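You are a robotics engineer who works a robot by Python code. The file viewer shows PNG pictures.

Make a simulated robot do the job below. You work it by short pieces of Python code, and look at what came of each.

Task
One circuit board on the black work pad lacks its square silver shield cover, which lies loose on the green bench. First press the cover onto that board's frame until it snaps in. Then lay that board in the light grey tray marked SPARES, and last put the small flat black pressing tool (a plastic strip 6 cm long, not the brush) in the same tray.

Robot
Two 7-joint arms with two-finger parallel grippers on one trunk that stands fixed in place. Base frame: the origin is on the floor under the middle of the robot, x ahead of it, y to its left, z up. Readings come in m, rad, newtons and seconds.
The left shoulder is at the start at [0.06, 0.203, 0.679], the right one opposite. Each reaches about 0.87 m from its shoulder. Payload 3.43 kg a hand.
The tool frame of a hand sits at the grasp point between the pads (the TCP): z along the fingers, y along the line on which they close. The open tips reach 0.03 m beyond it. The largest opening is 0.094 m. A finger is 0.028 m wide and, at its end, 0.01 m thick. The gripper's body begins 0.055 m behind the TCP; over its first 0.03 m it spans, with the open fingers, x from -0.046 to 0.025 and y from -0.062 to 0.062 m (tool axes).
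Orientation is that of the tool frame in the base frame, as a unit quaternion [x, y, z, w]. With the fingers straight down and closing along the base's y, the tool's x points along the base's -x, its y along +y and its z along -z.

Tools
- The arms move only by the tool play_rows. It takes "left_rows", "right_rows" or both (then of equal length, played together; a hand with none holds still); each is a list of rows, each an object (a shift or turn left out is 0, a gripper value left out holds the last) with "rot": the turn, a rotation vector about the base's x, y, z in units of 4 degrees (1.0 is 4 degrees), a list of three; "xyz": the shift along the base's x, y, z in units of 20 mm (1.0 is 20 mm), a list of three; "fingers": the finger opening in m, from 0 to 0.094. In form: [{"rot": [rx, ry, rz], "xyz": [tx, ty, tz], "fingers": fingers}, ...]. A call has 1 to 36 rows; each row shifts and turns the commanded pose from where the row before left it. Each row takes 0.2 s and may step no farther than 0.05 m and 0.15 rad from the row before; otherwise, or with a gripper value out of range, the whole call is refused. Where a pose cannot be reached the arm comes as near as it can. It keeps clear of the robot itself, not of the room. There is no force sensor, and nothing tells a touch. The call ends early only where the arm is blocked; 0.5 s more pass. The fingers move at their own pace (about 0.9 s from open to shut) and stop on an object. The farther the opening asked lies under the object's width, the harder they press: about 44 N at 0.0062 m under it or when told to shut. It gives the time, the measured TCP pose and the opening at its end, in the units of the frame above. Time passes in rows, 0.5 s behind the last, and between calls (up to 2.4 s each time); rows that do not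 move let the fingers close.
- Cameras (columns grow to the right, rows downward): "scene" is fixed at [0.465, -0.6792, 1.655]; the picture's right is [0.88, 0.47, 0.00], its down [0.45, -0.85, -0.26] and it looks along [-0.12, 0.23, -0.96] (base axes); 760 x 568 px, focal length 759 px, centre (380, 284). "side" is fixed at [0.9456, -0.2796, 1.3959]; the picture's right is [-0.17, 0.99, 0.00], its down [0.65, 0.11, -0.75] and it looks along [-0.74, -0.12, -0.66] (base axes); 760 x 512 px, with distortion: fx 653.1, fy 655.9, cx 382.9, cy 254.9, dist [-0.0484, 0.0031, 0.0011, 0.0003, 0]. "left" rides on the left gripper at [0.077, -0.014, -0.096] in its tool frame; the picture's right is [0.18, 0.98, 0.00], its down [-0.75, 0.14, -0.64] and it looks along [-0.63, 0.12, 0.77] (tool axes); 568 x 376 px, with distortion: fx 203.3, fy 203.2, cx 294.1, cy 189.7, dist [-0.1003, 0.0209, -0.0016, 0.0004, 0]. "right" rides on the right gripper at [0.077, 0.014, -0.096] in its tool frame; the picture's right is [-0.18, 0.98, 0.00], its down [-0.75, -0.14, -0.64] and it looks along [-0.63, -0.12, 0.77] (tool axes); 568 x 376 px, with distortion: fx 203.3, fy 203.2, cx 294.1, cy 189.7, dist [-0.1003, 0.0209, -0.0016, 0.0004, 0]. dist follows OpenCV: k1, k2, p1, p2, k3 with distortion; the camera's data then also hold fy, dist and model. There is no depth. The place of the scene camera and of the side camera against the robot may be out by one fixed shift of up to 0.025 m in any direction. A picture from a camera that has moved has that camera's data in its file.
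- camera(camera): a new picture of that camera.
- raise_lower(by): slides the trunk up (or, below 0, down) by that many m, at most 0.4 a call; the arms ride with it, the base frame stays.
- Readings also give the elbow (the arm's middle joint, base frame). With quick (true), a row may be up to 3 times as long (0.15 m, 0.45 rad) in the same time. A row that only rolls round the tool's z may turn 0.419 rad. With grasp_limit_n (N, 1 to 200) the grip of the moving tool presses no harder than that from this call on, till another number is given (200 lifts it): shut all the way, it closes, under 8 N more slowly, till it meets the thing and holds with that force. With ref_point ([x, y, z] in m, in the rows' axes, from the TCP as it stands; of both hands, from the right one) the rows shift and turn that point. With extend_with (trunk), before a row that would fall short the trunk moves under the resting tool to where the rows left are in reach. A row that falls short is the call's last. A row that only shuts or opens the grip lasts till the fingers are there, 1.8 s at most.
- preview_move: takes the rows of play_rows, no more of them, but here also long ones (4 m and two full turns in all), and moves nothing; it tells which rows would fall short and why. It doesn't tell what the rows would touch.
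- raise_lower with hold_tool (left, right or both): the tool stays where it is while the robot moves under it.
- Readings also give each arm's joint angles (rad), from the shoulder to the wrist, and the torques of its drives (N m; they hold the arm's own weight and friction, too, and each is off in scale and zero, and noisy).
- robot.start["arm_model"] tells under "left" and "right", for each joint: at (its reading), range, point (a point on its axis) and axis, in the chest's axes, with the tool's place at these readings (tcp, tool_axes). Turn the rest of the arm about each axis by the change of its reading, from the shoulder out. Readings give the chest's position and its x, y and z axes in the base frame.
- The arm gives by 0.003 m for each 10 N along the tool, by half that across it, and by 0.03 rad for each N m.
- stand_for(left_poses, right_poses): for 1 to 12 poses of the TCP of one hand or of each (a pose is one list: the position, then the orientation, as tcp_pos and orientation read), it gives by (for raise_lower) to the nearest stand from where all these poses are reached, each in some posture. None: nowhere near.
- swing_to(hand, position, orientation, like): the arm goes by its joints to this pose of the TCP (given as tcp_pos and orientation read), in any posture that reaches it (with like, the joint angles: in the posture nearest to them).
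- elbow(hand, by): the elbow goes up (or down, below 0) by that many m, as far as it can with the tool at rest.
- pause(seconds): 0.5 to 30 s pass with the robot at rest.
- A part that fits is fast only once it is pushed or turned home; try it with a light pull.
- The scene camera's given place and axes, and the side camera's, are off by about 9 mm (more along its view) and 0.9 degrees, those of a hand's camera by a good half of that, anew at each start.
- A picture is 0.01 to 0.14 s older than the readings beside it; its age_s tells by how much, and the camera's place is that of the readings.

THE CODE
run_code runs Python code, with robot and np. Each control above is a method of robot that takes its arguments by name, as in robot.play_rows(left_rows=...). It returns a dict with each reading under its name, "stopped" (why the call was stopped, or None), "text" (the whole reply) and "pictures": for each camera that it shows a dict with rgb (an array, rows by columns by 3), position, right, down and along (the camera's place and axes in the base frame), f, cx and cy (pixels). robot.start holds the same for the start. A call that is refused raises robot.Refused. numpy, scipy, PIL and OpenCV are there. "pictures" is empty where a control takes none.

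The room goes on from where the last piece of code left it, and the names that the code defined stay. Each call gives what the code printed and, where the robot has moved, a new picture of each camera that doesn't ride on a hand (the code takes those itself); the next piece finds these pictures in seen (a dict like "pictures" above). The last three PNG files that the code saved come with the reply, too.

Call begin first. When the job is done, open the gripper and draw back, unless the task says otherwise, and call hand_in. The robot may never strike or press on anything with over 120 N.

Request:
begin()

```text
The code runs in /workdir/runs/start0.
time: 0.0
left_tcp_pos: [0.3069, -0.0552, 0.9397]
left_orientation: [0.001, 1.0, 0.0, -0.001]
left_finger_gap: 0.0939
left_joint angles: [-1.127, 0.367, -0.159, 1.187, -0.145, 1.88, 0.948]
left_joint torques: [-2.19, -5.49, 0.99, -4.02, 0.06, 0.05, 0.03]
left_elbow: [0.1306, 0.1777, 1.014]
right_tcp_pos: [0.3011, -0.3368, 0.975]
right_orientation: [-0.001, 1.0, 0.0, -0.001]
right_finger_gap: 0.0938
right_joint angles: [1.133, -0.346, 0.801, 1.286, -0.091, 1.976, -0.389]
right_joint torques: [-0.81, -5.25, 0.76, -5.83, -0.02, 0.03, 0.04]
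right_elbow: [0.0436, -0.2292, 1.0229]
trunk travel left (down, up): [-0.234, 0.016]
chest position: [0.0009, -0.0008, 0.6773]
chest axes: [[1.0, 0.0002, -0.0013], [-0.0002, 1.0, 0.0009], [0.0013, -0.0009, 1.0]]
at 0 s; pictures: scene, side
```

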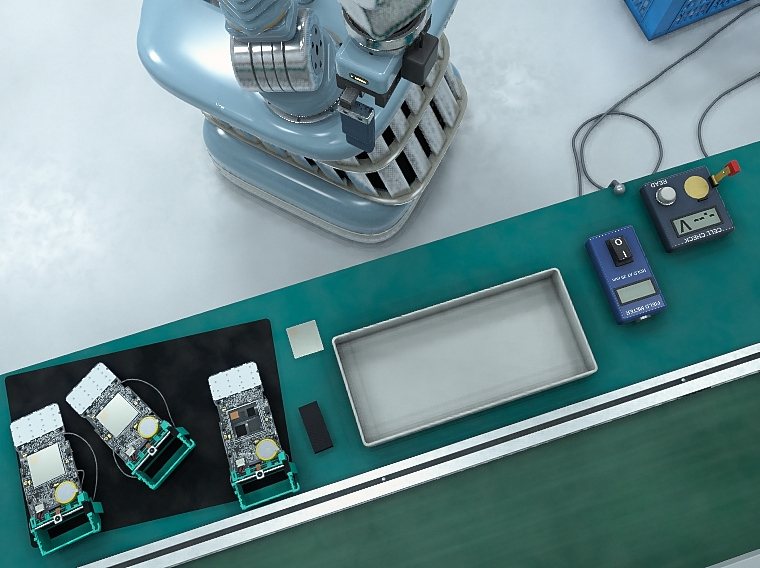

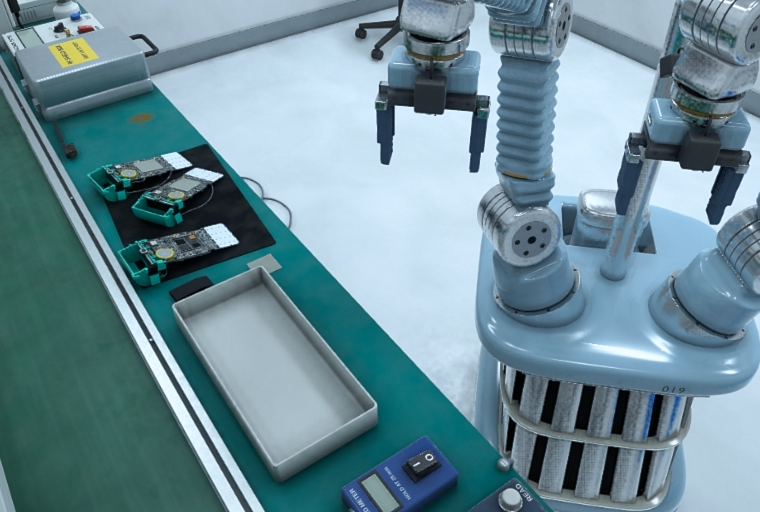

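```python
import numpy as np, cv2, json
from PIL import Image
s=robot.start
for k,v in s.items():
    if k not in('pictures','text'): print(k,v)
for k,p in s['pictures'].items():
    print(k,{a:b for a,b in p.items() if a!='rgb'})
def crop(p,x0,y0,x1,y1,sc,name):
    im=p['rgb'] if isinstance(p,dict) else p
    c=cv2.resize(np.ascontiguousarray(im[y0:y1,x0:x1]),None,fx=sc,fy=sc,interpolation=cv2.INTER_CUBIC)
    Image.fromarray(c).save(name)
crop(s['pictures']['scene'],180,290,400,530,4,'a.png')
crop(s['pictures']['side'],70,130,320,330,4,'b.png')
```

```text
stopped None
time 0.0
left_tcp_pos [0.3069, -0.0552, 0.9397]
left_orientation [0.001, 1.0, 0.0, -0.001]
left_finger_gap 0.0939
left_joint angles [-1.127, 0.367, -0.159, 1.187, -0.145, 1.88, 0.948]
left_joint torques [-2.19, -5.49, 0.99, -4.02, 0.06, 0.05, 0.03]
left_elbow [0.1306, 0.1777, 1.014]
right_tcp_pos [0.3011, -0.3368, 0.975]
right_orientation [-0.001, 1.0, 0.0, -0.001]
right_finger_gap 0.0938
right_joint angles [1.133, -0.346, 0.801, 1.286, -0.091, 1.976, -0.389]
right_joint torques [-0.81, -5.25, 0.76, -5.83, -0.02, 0.03, 0.04]
right_elbow [0.0436, -0.2292, 1.0229]
trunk travel left (down, up) [-0.234, 0.016]
chest position [0.0009, -0.0008, 0.6773]
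chest axes [[1.0, 0.0002, -0.0013], [-0.0002, 1.0, 0.0009], [0.0013, -0.0009, 1.0]]
arm_model {'left': {'at': [-1.12818, 0.36652, -0.15952, 1.1877, -0.14504, 1.87972, 0.94702], 'range': [[-2.25147, 2.25147], [-1.46608, 2.05949], [-2.56563, 2.56563], [0.03491, 2.56563], [-2.86234, 2.86234], [-2.00713, 2.00713], [-3.00197, 3.00197]], 'point': [[0.0593, 0.1478, -0.151], [0.0591, 0.2034, 0.001], [0.0748, 0.2051, 0.1027], [0.131, 0.1785, 0.3376], [0.1852, 0.1122, 0.403], [0.305, -0.0543, 0.4689], [0.3051, -0.0544, 0.3989]], 'axis': [[-0.0012, 0.3437, 0.9391], [0.9039, 0.4022, -0.146], [-0.1522, -0.0168, -0.9882], [0.8289, 0.5424, -0.1369], [-0.5562, 0.7728, -0.3058], [0.8115, 0.5843, 0.0008], [-0.0016, 0.001, 1.0]], 'slides': [False, False, False, False, False, False, False], 'tcp': [0.3053, -0.0545, 0.2639], 'tool_axes': [[-1.0, -0.0002, -0.0016], [-0.0002, 1.0, -0.001], [0.0016, -0.001, -1.0]]}, 'right': {'at': [1.13342, -0.34488, 0.80076, 1.28683, -0.09058, 1.97554, -0.38991], 'range': [[-2.25147, 2.25147], [-1.46608, 2.05949], [-2.56563, 2.56563], [0.03491, 2.56563], [-2.86234, 2.86234], [-2.00713, 2.00713], [-3.00197, 3.00197]], 'point': [[0.0593, -0.1469, -0.1508], [0.0591, -0.2022, 0.0013], [0.0443, -0.2058, 0.1031], [0.0434, -0.2269, 0.3452], [0.115, -0.2597, 0.4187], [0.2981, -0.3347, 0.5039], [0.2983, -0.3348, 0.4339]], 'axis': [[0.0012, 0.3421, -0.9397], [0.9057, 0.398, 0.146], [-0.1444, -0.0342, 0.9889], [0.3445, 0.9351, 0.0827], [0.85, -0.3481, 0.3955], [0.3791, 0.9253, -0.0004], [0.0015, -0.001, -1.0]], 'slides': [False, False, False, False, False, False, False], 'tcp': [0.2985, -0.3349, 0.2989], 'tool_axes': [[-1.0, -0.001, -0.0015], [-0.001, 1.0, -0.001], [0.0015, -0.001, -1.0]]}}
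scene {'position': array([ 0.465 , -0.6792,  1.655 ]), 'right': array([0.8841, 0.4673, 0.    ]), 'down': array([ 0.4508, -0.8529, -0.2635]), 'along': array([-0.1231,  0.233 , -0.9647]), 'f': 759.3, 'cx': 380.0, 'cy': 284.0, 'age_s': 0.109}
right {'position': array([ 0.2252, -0.3215,  1.0715]), 'right': array([1.827e-01, 9.831e-01, 6.000e-04]), 'down': array([ 0.7551, -0.1407,  0.6404]), 'along': array([ 0.6297, -0.1166, -0.7681]), 'f': 203.3, 'cx': 294.1, 'cy': 189.7, 'fy': 203.2, 'dist': array([-0.1003,  0.0209, -0.0016,  0.0004,  0.    ]), 'model': 'radial', 'age_s': 0.047}
left {'position': array([ 0.2315, -0.0701,  1.0351]), 'right': array([-1.848e-01,  9.827e-01,  4.000e-04]), 'down': array([0.7533, 0.1414, 0.6422]), 'along': array([ 0.6311,  0.119 , -0.7665]), 'f': 203.3, 'cx': 294.1, 'cy': 189.7, 'fy': 203.2, 'dist': array([-0.1003,  0.0209, -0.0016,  0.0004,  0.    ]), 'model': 'radial', 'age_s': 0.047}
side {'position': array([ 0.9456, -0.2796,  1.3959]), 'right': array([-0.1651,  0.9863,  0.    ]), 'down': array([ 0.6535,  0.1094, -0.749 ]), 'along': array([-0.7388, -0.1236, -0.6625]), 'f': 653.1, 'cx': 382.9, 'cy': 254.9, 'fy': 655.9, 'dist': array([-0.0484,  0.0031,  0.0011,  0.0003,  0.    ]), 'model': 'radial', 'age_s': 0.09}
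at 0 s; pictures: a.png, b.png
```

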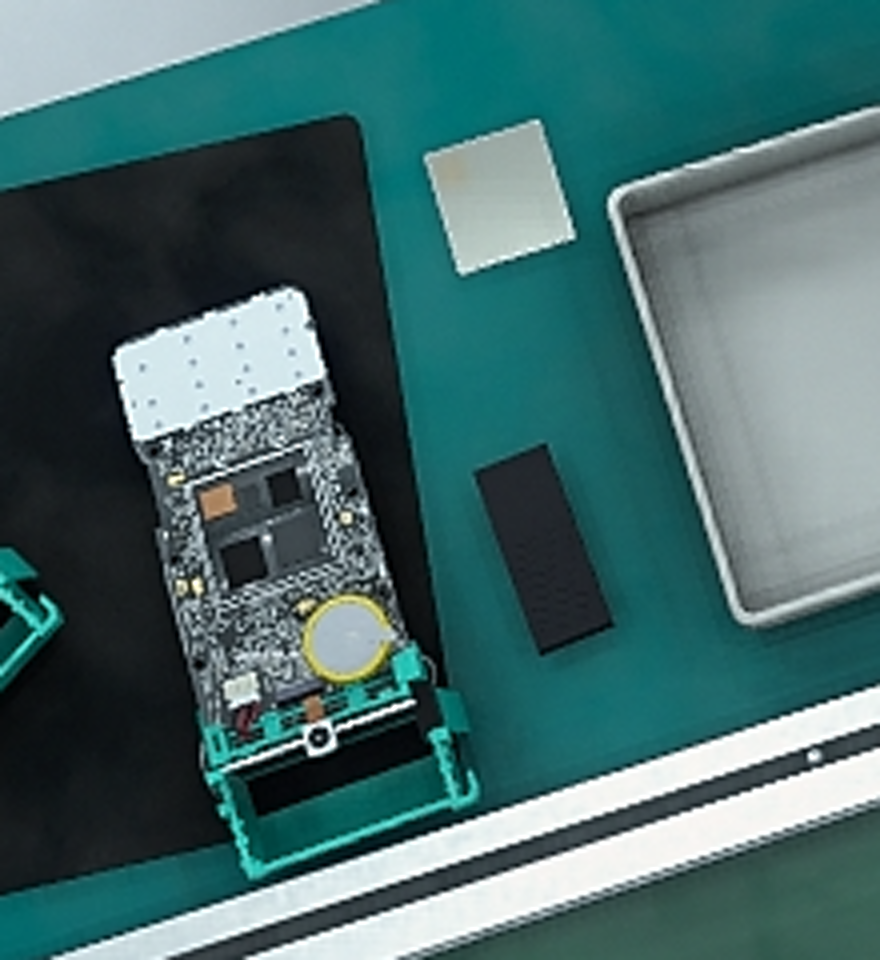

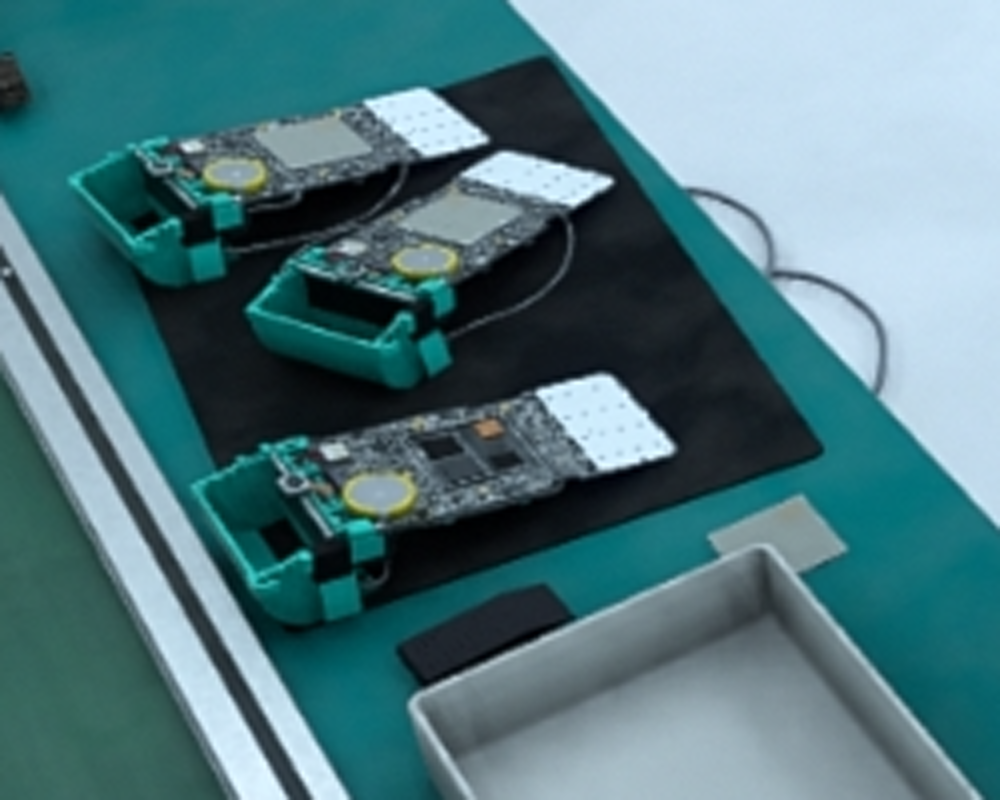

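```python
from scipy.spatial.transform import Rotation as R
def Kd(p):
    K=np.array([[p['f'],0,p['cx']],[0,p.get('fy',p['f']),p['cy']],[0,0,1.]])
    d=np.array(p.get('dist',np.zeros(5)),float)
    return K,d
def ray(p,u,v):
    K,d=Kd(p)
    x,y=cv2.undistortPointsIter(np.array([[[u,v]]],float),K,d,None,None,(3,100,1e-10))[0,0]
    r=x*np.array(p['right'])+y*np.array(p['down'])+np.array(p['along'])
    return np.array(p['position']),r/np.linalg.norm(r)
def onz(p,u,v,z):
    o,r=ray(p,u,v); return o+r*(z-o[2])/r[2]
def proj(p,X):
    K,d=Kd(p); X=np.atleast_2d(X)-np.array(p['position'])
    Xc=np.c_[X@np.array(p['right']),X@np.array(p['down']),X@np.array(p['along'])]
    return cv2.projectPoints(Xc,np.zeros(3),np.zeros(3),K,d)[0][:,0]
def tri(*obs):
    A=np.zeros((3,3));b=np.zeros(3);rs=[]
    for p,u,v in obs:
        o,r=ray(p,u,v);M=np.eye(3)-np.outer(r,r);A+=M;b+=M@o;rs.append((o,M))
    X=np.linalg.solve(A,b)
    return X,[round(float(np.linalg.norm(M@(X-o))),4) for o,M in rs]
np.set_printoptions(precision=4,suppress=True)
P=s['pictures']
def sc(u,v): return (P['scene'],180+u/4,290+v/4)
def sd(u,v): return (P['side'],70+u/4,130+v/4)
for n,a,b in [('cov1',(425,155),(803,495)),('cov2',(540,120),(847,548)),('cov4',(462,275),(708,537)),('coin',(346,638),(380,492)),('orange',(216,501),(488,429)),('white1',(112,352),(610,373)),('white2',(300,287),(678,448)),('tray',(613,195),(765,545)),('tray2',(745,625),(412,700)),('tool',(541,655),(398,650)),('pad',(356,116),(822,452))]:
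    print(n,tri(sc(*a),sd(*b)))
print(tri((P['scene'],557,269),(P['side'],377,404)),tri((P['scene'],597,371),(P['side'],274,467)))
Image.fromarray(P['right']['rgb']).resize((1136,752)).save('a.png')
Image.fromarray(P['left']['rgb']).resize((1136,752)).save('b.png')
```

```text
cov1 (array([ 0.276 , -0.5615,  0.7697]), [0.0056, 0.0056])
cov2 (array([ 0.3016, -0.5369,  0.771 ]), [0.005, 0.005])
cov4 (array([ 0.3037, -0.5881,  0.7703]), [0.0054, 0.0054])
coin (array([ 0.3305, -0.6941,  0.8   ]), [0.0052, 0.0052])
orange (array([ 0.2767, -0.6787,  0.7859]), [0.0052, 0.0052])
white1 (array([ 0.2242, -0.6546,  0.7726]), [0.0067, 0.0067])
white2 (array([ 0.2638, -0.6131,  0.7744]), [0.0062, 0.0062])
tray (array([ 0.3366, -0.5516,  0.8022]), [0.0045, 0.0045])
tray2 (array([ 0.4264, -0.6401,  0.8039]), [0.0049, 0.0049])
tool (array([ 0.3777, -0.6731,  0.773 ]), [0.005, 0.005])
pad (array([ 0.2521, -0.5611,  0.7702]), [0.0053, 0.0053])
(array([ 0.5293, -0.3583,  0.8038]), [0.0028, 0.0028]) (array([ 0.6195, -0.4472,  0.8014]), [0.0017, 0.0017])
at 0 s; pictures: a.png, b.png
```

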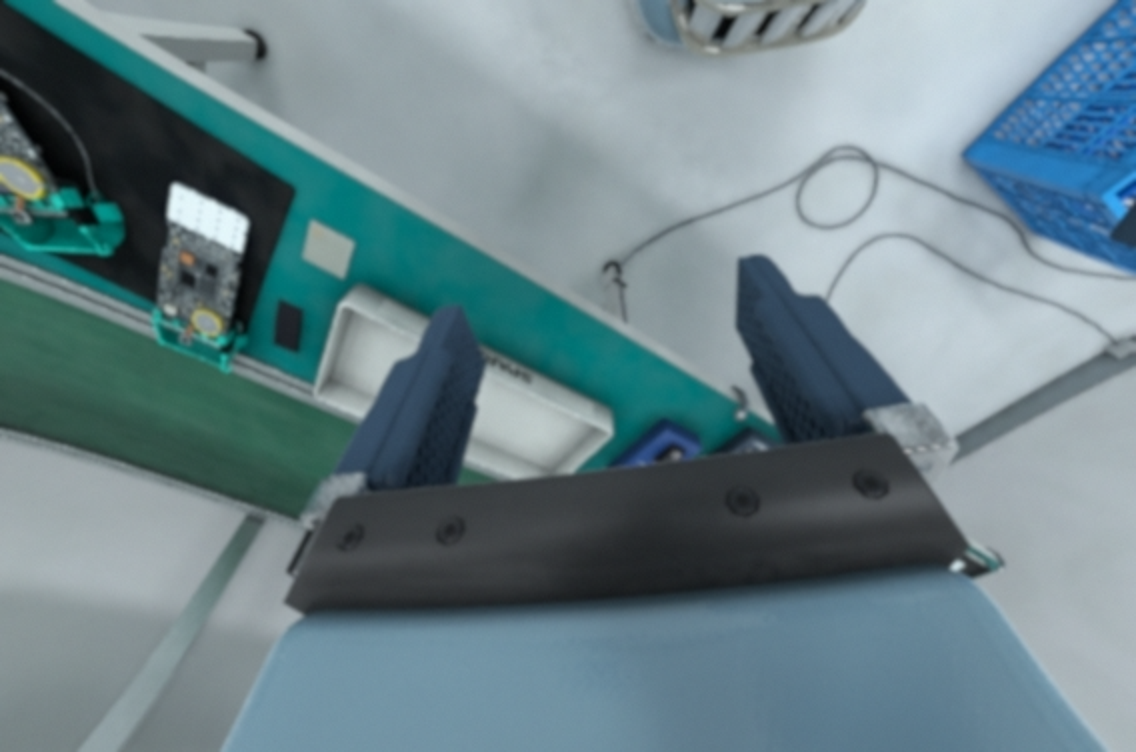

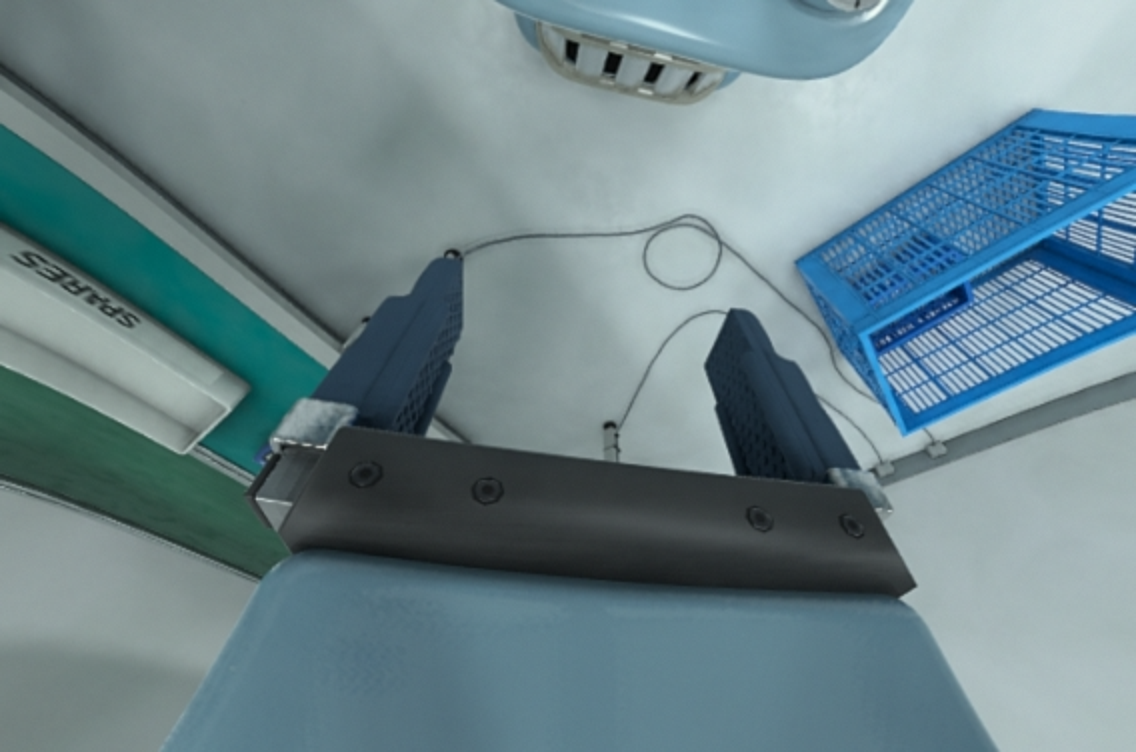

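```python
R0=R.from_quat([0,1,0,0])
def ori(yaw,pitch=0,roll=0):
    # yaw about base z; pitch about tool y; roll about tool x (deg)
    return R.from_euler('z',yaw,degrees=True)*R0*R.from_euler('y',pitch,degrees=True)*R.from_euler('x',roll,degrees=True)
last=dict(s)
def pose(r=None,h='right'):
    r=r or last
    return np.array(r[h+'_tcp_pos']),R.from_quat(r[h+'_orientation'])
def mkrows(p0,r0,p1,r1,step=0.03,rstep=0.1,fingers=None,nmin=1):
    d=np.array(p1)-p0; rv=(r1*r0.inv()).as_rotvec()
    n=int(max(nmin,np.ceil(np.linalg.norm(d)/step),np.ceil(np.linalg.norm(rv)/rstep)))
    rows=[]
    for i in range(n):
        row={'xyz':(d/n/0.02).tolist(),'rot':(np.degrees(rv)/n/4).tolist()}
        if fingers is not None: row['fingers']=fingers
        rows.append(row)
    return rows
cmd={'right':pose(h='right'),'left':pose(h='left')}
def show(r,h='right'):
    p,q=pose(r,h)
    print('t',r['time'],'pos',p,'err_mm',np.round((p-cmd[h][0])*1000,1),'rerr',np.round(np.degrees((q*cmd[h][1].inv()).as_rotvec()),2),'gap',r[h+'_finger_gap'],'stop',r['stopped'],'tq',r[h+'_joint torques'])
def go(p,r=None,h='right',step=0.03,rstep=0.1,fingers=None,nmin=1,quiet=False,**kw):
    global last
    p0,r0=cmd[h]; r=r if r is not None else r0
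    rows=mkrows(p0,r0,p,r,step,rstep,fingers,nmin)
    for i in range(0,len(rows),36):
        res=robot.play_rows(**{h+'_rows':rows[i:i+36]},**kw)
        last=res
        if res['stopped']: break
    cmd[h]=(np.array(p,float),r)
    if not quiet or res['stopped']: show(res,h)
    if res['stopped']:
        print(res['text']); cmd[h]=pose(res,h)
    return res
shots=[]
def snap(c='right',name=None,scale=2):
    r=robot.camera(camera=c); p=r['pictures'][c]
    p['tcp']=pose(r if 'right_tcp_pos' in r else last,'left' if c=='left' else 'right'); p['cam']=c
    shots.append(p)
    if name: Image.fromarray(cv2.resize(p['rgb'],None,fx=scale,fy=scale,interpolation=cv2.INTER_CUBIC)).save(name)
    return p
rows=mkrows(*cmd['right'],[0.30,-0.58,0.90],ori(-45))
print(robot.preview_move(right_rows=rows)['text'])
r=go([0.30,-0.58,0.90],ori(-45))
print(r['text'], r['pictures'].keys())
rr=robot.camera(camera='right');print(rr['text'],rr.keys())
p=snap('right','a.png')
```

```text
every row is in reach
t 3.1 pos [ 0.2987 -0.5809  0.8995] err_mm [-1.3 -0.9 -0.5] rerr [-0.11  0.04  0.08] gap 0.0938 stop None tq [-1.91, -14.14, 2.69, -5.74, -0.03, 0.06, 0.04]
time: 3.1
left_tcp_pos: [0.3069, -0.0555, 0.94]
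left_orientation: [0.001, 1.0, 0.001, -0.001]
left_finger_gap: 0.0939
left_joint angles: [-1.127, 0.367, -0.159, 1.187, -0.145, 1.881, 0.946]
left_joint torques: [-1.84, -5.53, 1.05, -4.22, 0.03, 0.07, 0.05]
left_elbow: [0.1306, 0.1777, 1.014]
right_tcp_pos: [0.2987, -0.5809, 0.8995]
right_orientation: [0.382, 0.924, -0.001, 0.0]
right_finger_gap: 0.0938
right_joint angles: [1.26, 0.08, 0.628, 0.974, -0.344, 1.868, 0.005]
right_joint torques: [-1.91, -14.14, 2.69, -5.74, -0.03, 0.06, 0.04]
right_elbow: [0.099, -0.3627, 0.9809]
right joints allow a turn about the tool's z of: [2.967, -2.967]
trunk travel left (down, up): [-0.234, 0.016]
chest position: [0.0004, -0.0016, 0.6773]
chest axes: [[1.0, 0.0, -0.0014], [0.0, 1.0, 0.0016], [0.0014, -0.0016, 1.0]] dict_keys([])
taken dict_keys(['stopped', 'text', 'taken', 'pictures'])
at 3 s; pictures: scene, side, a.png
```

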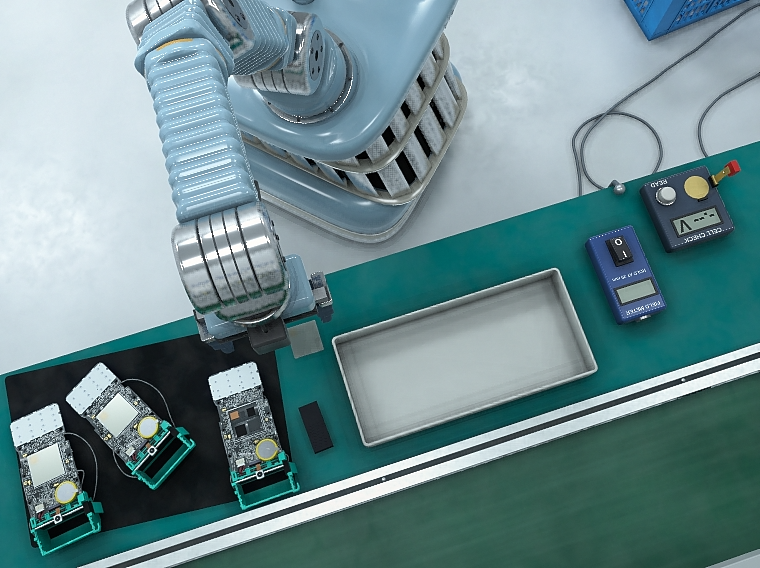

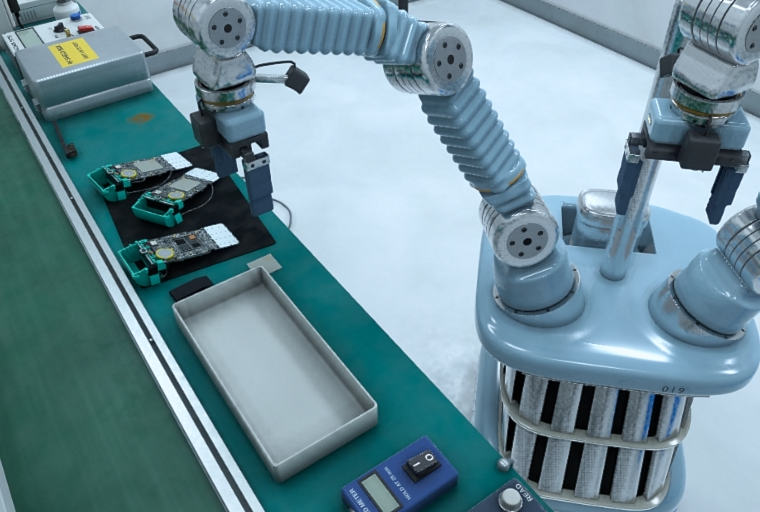

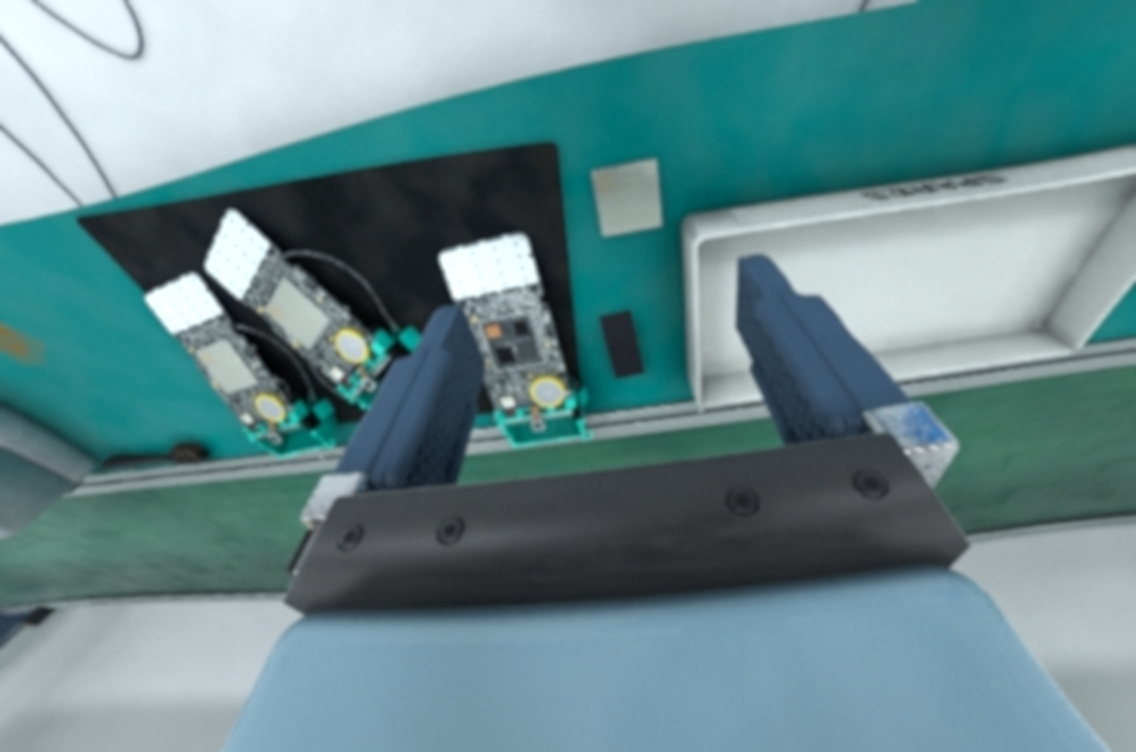

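```python
def uv(u,v,z): return np.array([(u+v)/2**.5,(u-v)/2**.5,z])
def touv(X):
    X=np.asarray(X); return np.stack([(X[...,0]+X[...,1])/2**.5,(X[...,0]-X[...,1])/2**.5,X[...,2]],-1)
views=[(uv(-0.19,0.61,0.865),ori(-45)),
       (uv(-0.27,0.66,0.865),ori(-45)),
       (uv(-0.27,0.71,0.865),ori(-45)),
       (uv(-0.24,0.64,0.87),ori(0)),
       (uv(-0.22,0.65,0.87),ori(45)),
       (uv(-0.24,0.65,0.87),ori(-90)),
       (uv(-0.24,0.65,0.87),ori(-135)),
       (uv(-0.24,0.65,0.87),ori(-45,25)),
       (uv(-0.24,0.65,0.87),ori(-45,-20)),
       (uv(-0.23,0.64,0.87),ori(-45,0))]
ims=[]
for p_,r_ in views:
    pr=robot.preview_move(right_rows=mkrows(*cmd['right'],p_,r_,rstep=0.14))['text']
    if 'every row' not in pr: print(pr); continue
    go(p_,r_,rstep=0.14); ims.append(snap()['rgb'])
def grid(ims,n,name,sc=1):
    ims=list(ims)
    while len(ims)%n: ims.append(np.zeros_like(ims[0]))
    g=np.vstack([np.hstack(ims[i:i+n]) for i in range(0,len(ims),n)])
    if sc!=1: g=cv2.resize(g,None,fx=sc,fy=sc,interpolation=cv2.INTER_CUBIC)
    Image.fromarray(g).save(name)
grid(ims,3,'a.png')
```

```text
t 3.8 pos [ 0.2948 -0.565   0.8645] err_mm [-2.2  0.7 -0.5] rerr [-0.11  0.04  0.08] gap 0.0938 stop None tq [-1.15, -12.54, 2.26, -6.66, 0.06, 0.18, 0.01]
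t 5.1 pos [ 0.2756 -0.6585  0.8664] err_mm [-0.2 -0.9  1.4] rerr [0.   0.   0.08] gap 0.0938 stop None tq [-1.12, -16.86, 2.36, -5.43, -0.04, -0.01, 0.01]
right hand would fall short: row 2 (row 2: joint 6 at its end (1 is at the shoulder); short by 0.02 m and 0.0 rad; no clear posture reaches the last pose from here; it does with the tool turned by [-0.367, -0.367, 0.0] rad about the base axes; with extend_with the robot looks for a place from which the rows are in reach)
t 6.7 pos [ 0.2839 -0.6212  0.8706] err_mm [1.1 1.1 0.6] rerr [-0.11 -0.23  0.23] gap 0.0938 stop None tq [-1.76, -14.92, 2.88, -6.33, -0.03, 0.12, 0.05]
t 8.4 pos [ 0.3038 -0.6132  0.8697] err_mm [-0.3  2.  -0.3] rerr [ 0.15 -0.06  0.03] gap 0.0938 stop None tq [-1.57, -15.72, 2.8, -5.52, 0.07, -0.03, 0.06]
t 12.2 pos [ 0.2906 -0.6273  0.8711] err_mm [0.7 2.  1.1] rerr [ 0.08  0.24 -0.16] gap 0.0938 stop None tq [-1.55, -15.37, 2.4, -6.24, -0.03, 0.03, -0.04]
t 13.9 pos [ 0.2908 -0.628   0.8706] err_mm [0.9 1.3 0.6] rerr [ 0.27  0.24 -0.33] gap 0.0938 stop None tq [-2.02, -15.4, 2.56, -6.22, -0.08, 0.11, -0.05]
right hand would fall short: row 4, 5, 6, 7, 8, 9, 10, 11, 12 (row 4: joint 6 at its end (1 is at the shoulder); short by 0.0 m and 0.052 rad; no clear posture reaches the last pose from here; it does with the tool turned by [-0.367, -0.367, 0.0] rad about the base axes; with extend_with the robot looks for a place from which the rows are in reach)
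t 16.8 pos [ 0.2892 -0.6272  0.8706] err_mm [-0.7  2.1  0.6] rerr [-0.2   0.02  0.07] gap 0.0938 stop None tq [-1.2, -12.11, 1.62, -7.41, 0.15, -0.27, -0.03]
t 17.8 pos [ 0.2888 -0.6133  0.8706] err_mm [-1.1  1.9  0.6] rerr [ 0.    0.   -0.18] gap 0.0938 stop None tq [-1.74, -15.12, 2.44, -5.95, 0.06, 0.04, -0.04]
at 18 s; pictures: scene, side, a.png
```

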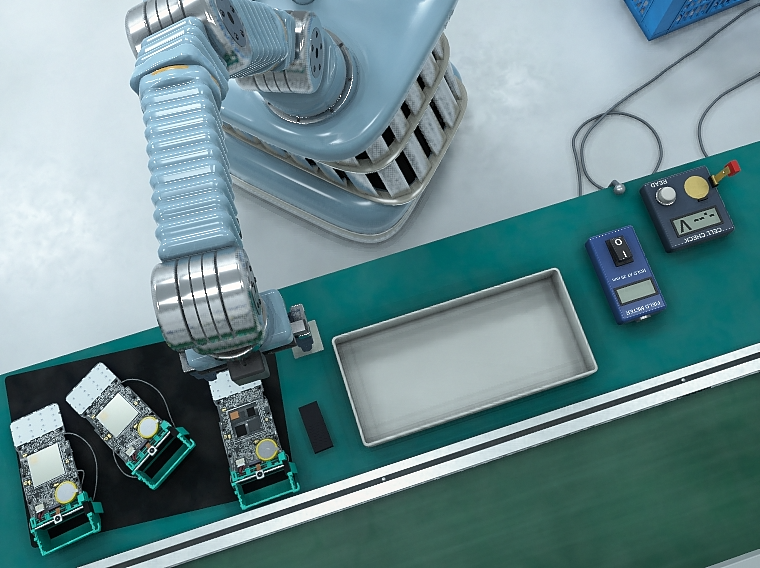

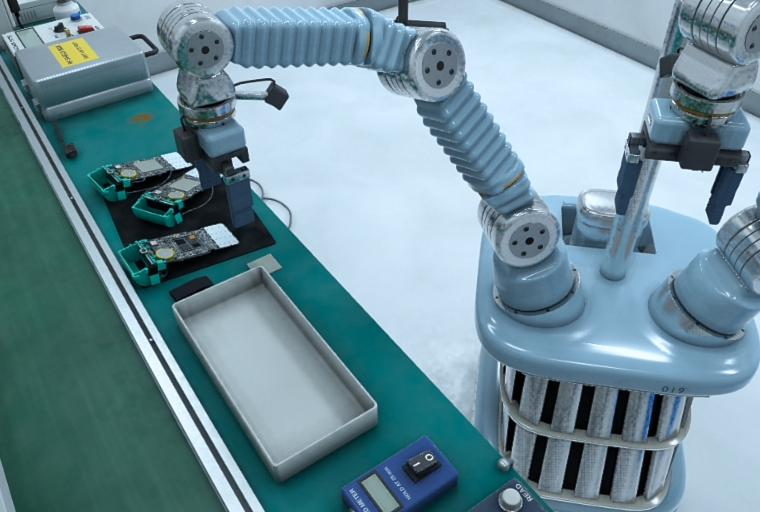

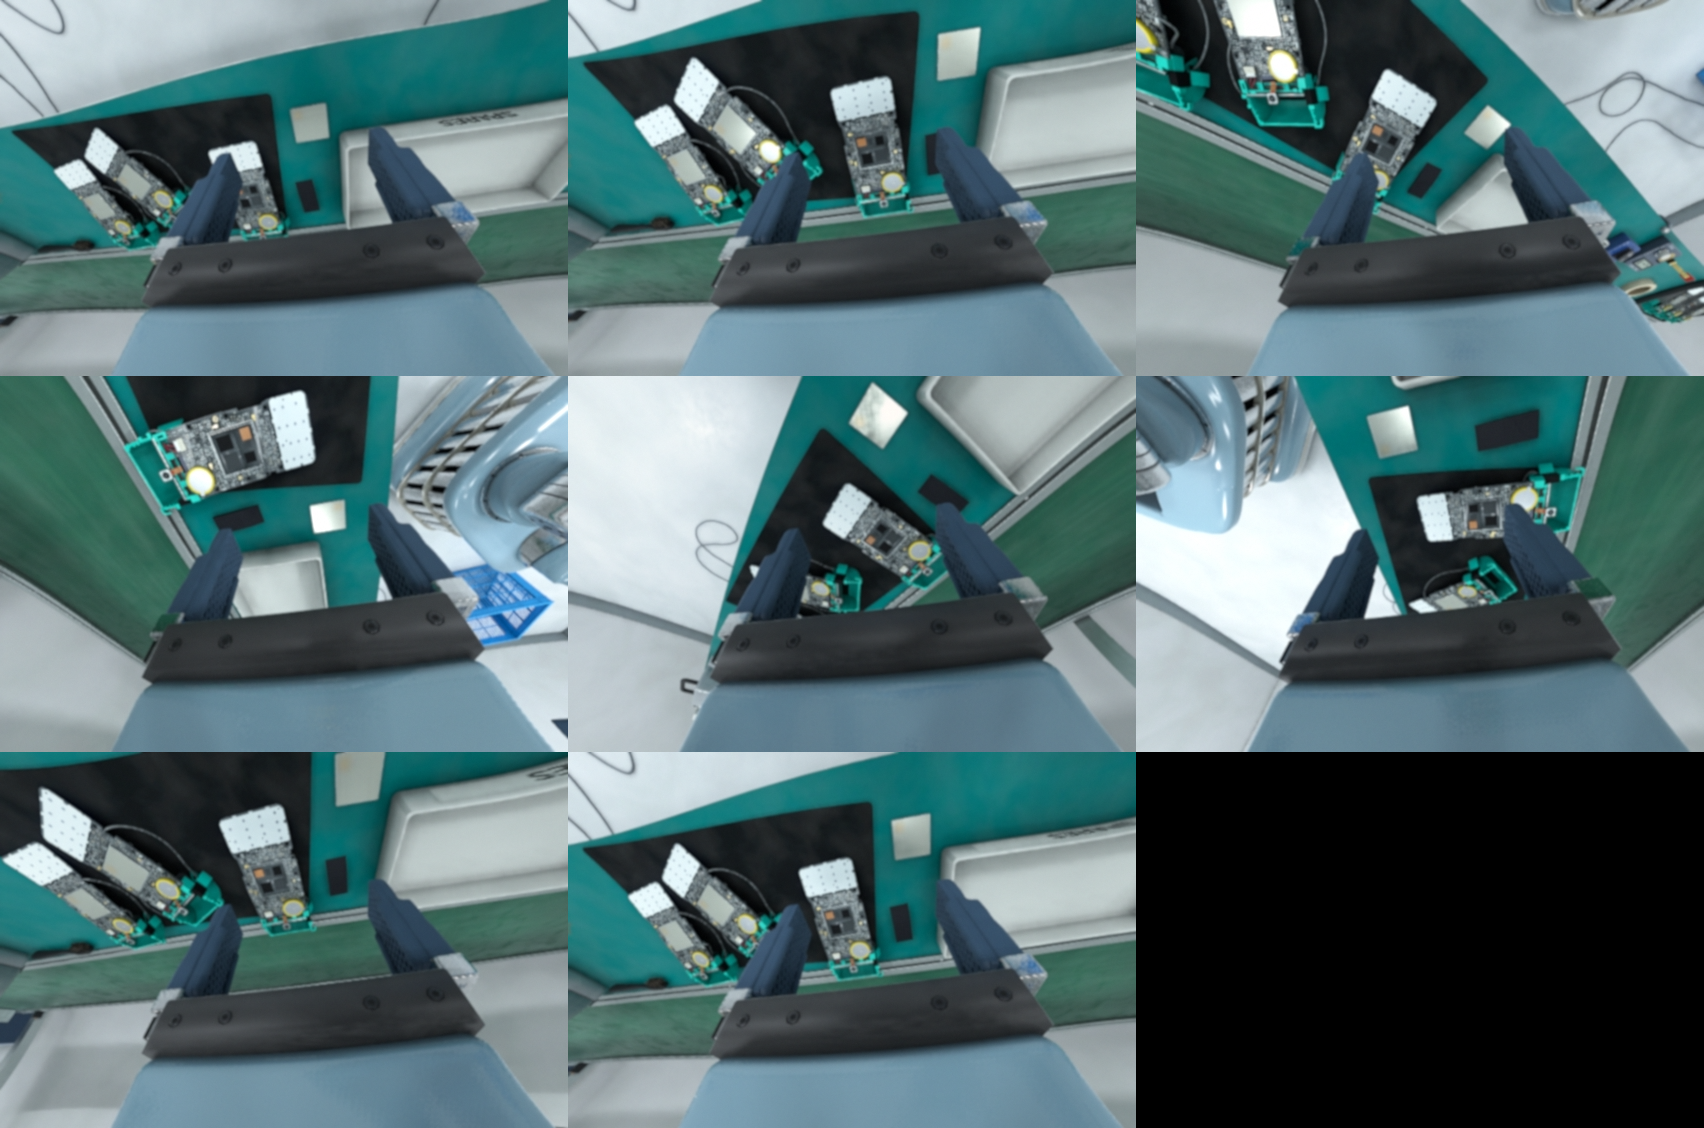

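```python
def cutout(p,X,half,sc):
    u,v=proj(p,X)[0]; x0=int(round(u))-half; y0=int(round(v))-half
    im=cv2.copyMakeBorder(p['rgb'],200,200,200,200,cv2.BORDER_CONSTANT)
    return cv2.resize(np.ascontiguousarray(im[y0+200:y0+200+2*half,x0+200:x0+200+2*half]),None,fx=sc,fy=sc,interpolation=cv2.INTER_CUBIC),x0,y0
F0=np.array([0.295,-0.678,0.787]);C0=np.array([0.3027,-0.5625,0.77])
grid([cutout(shots[i],F0,55,6)[0] for i in (2,3,4,7)],2,'a.png')
grid([cutout(shots[i],C0,45,5)[0] for i in range(9)],3,'b.png')
crop(P['scene'],0,350,210,568,5,'c.png')
for p in shots:
    t,r=p['tcp']; M=np.c_[p['right'],p['down'],p['along']]
    print(r.inv().apply(p['position']-t),np.degrees((r.inv()*R.from_matrix(M)).as_rotvec()),p['age_s'])
```

```text
[ 0.0762  0.0157 -0.097 ] [-28.8907 -35.0098  96.1585] 0.027
[ 0.0758  0.0155 -0.0966] [-28.9414 -34.8778  96.1283] 0.036
[ 0.0773  0.0138 -0.098 ] [-29.0529 -34.778   96.0299] 0.056
[ 0.0774  0.0142 -0.0962] [-29.052  -34.7321  96.1222] 0.028
[ 0.0762  0.0134 -0.0982] [-28.8112 -34.9463  96.1587] 0.033
[ 0.0778  0.0146 -0.0974] [-29.0367 -35.0051  95.9729] 0.028
[ 0.0769  0.0139 -0.0972] [-28.9296 -34.8707  95.9578] 0.05
[ 0.0756  0.014  -0.097 ] [-28.9591 -34.7694  96.0824] 0.025
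[ 0.0754  0.0148 -0.0975] [-29.0402 -34.8121  96.0873] 0.028
at 18 s; pictures: a.png, b.png, c.png
```

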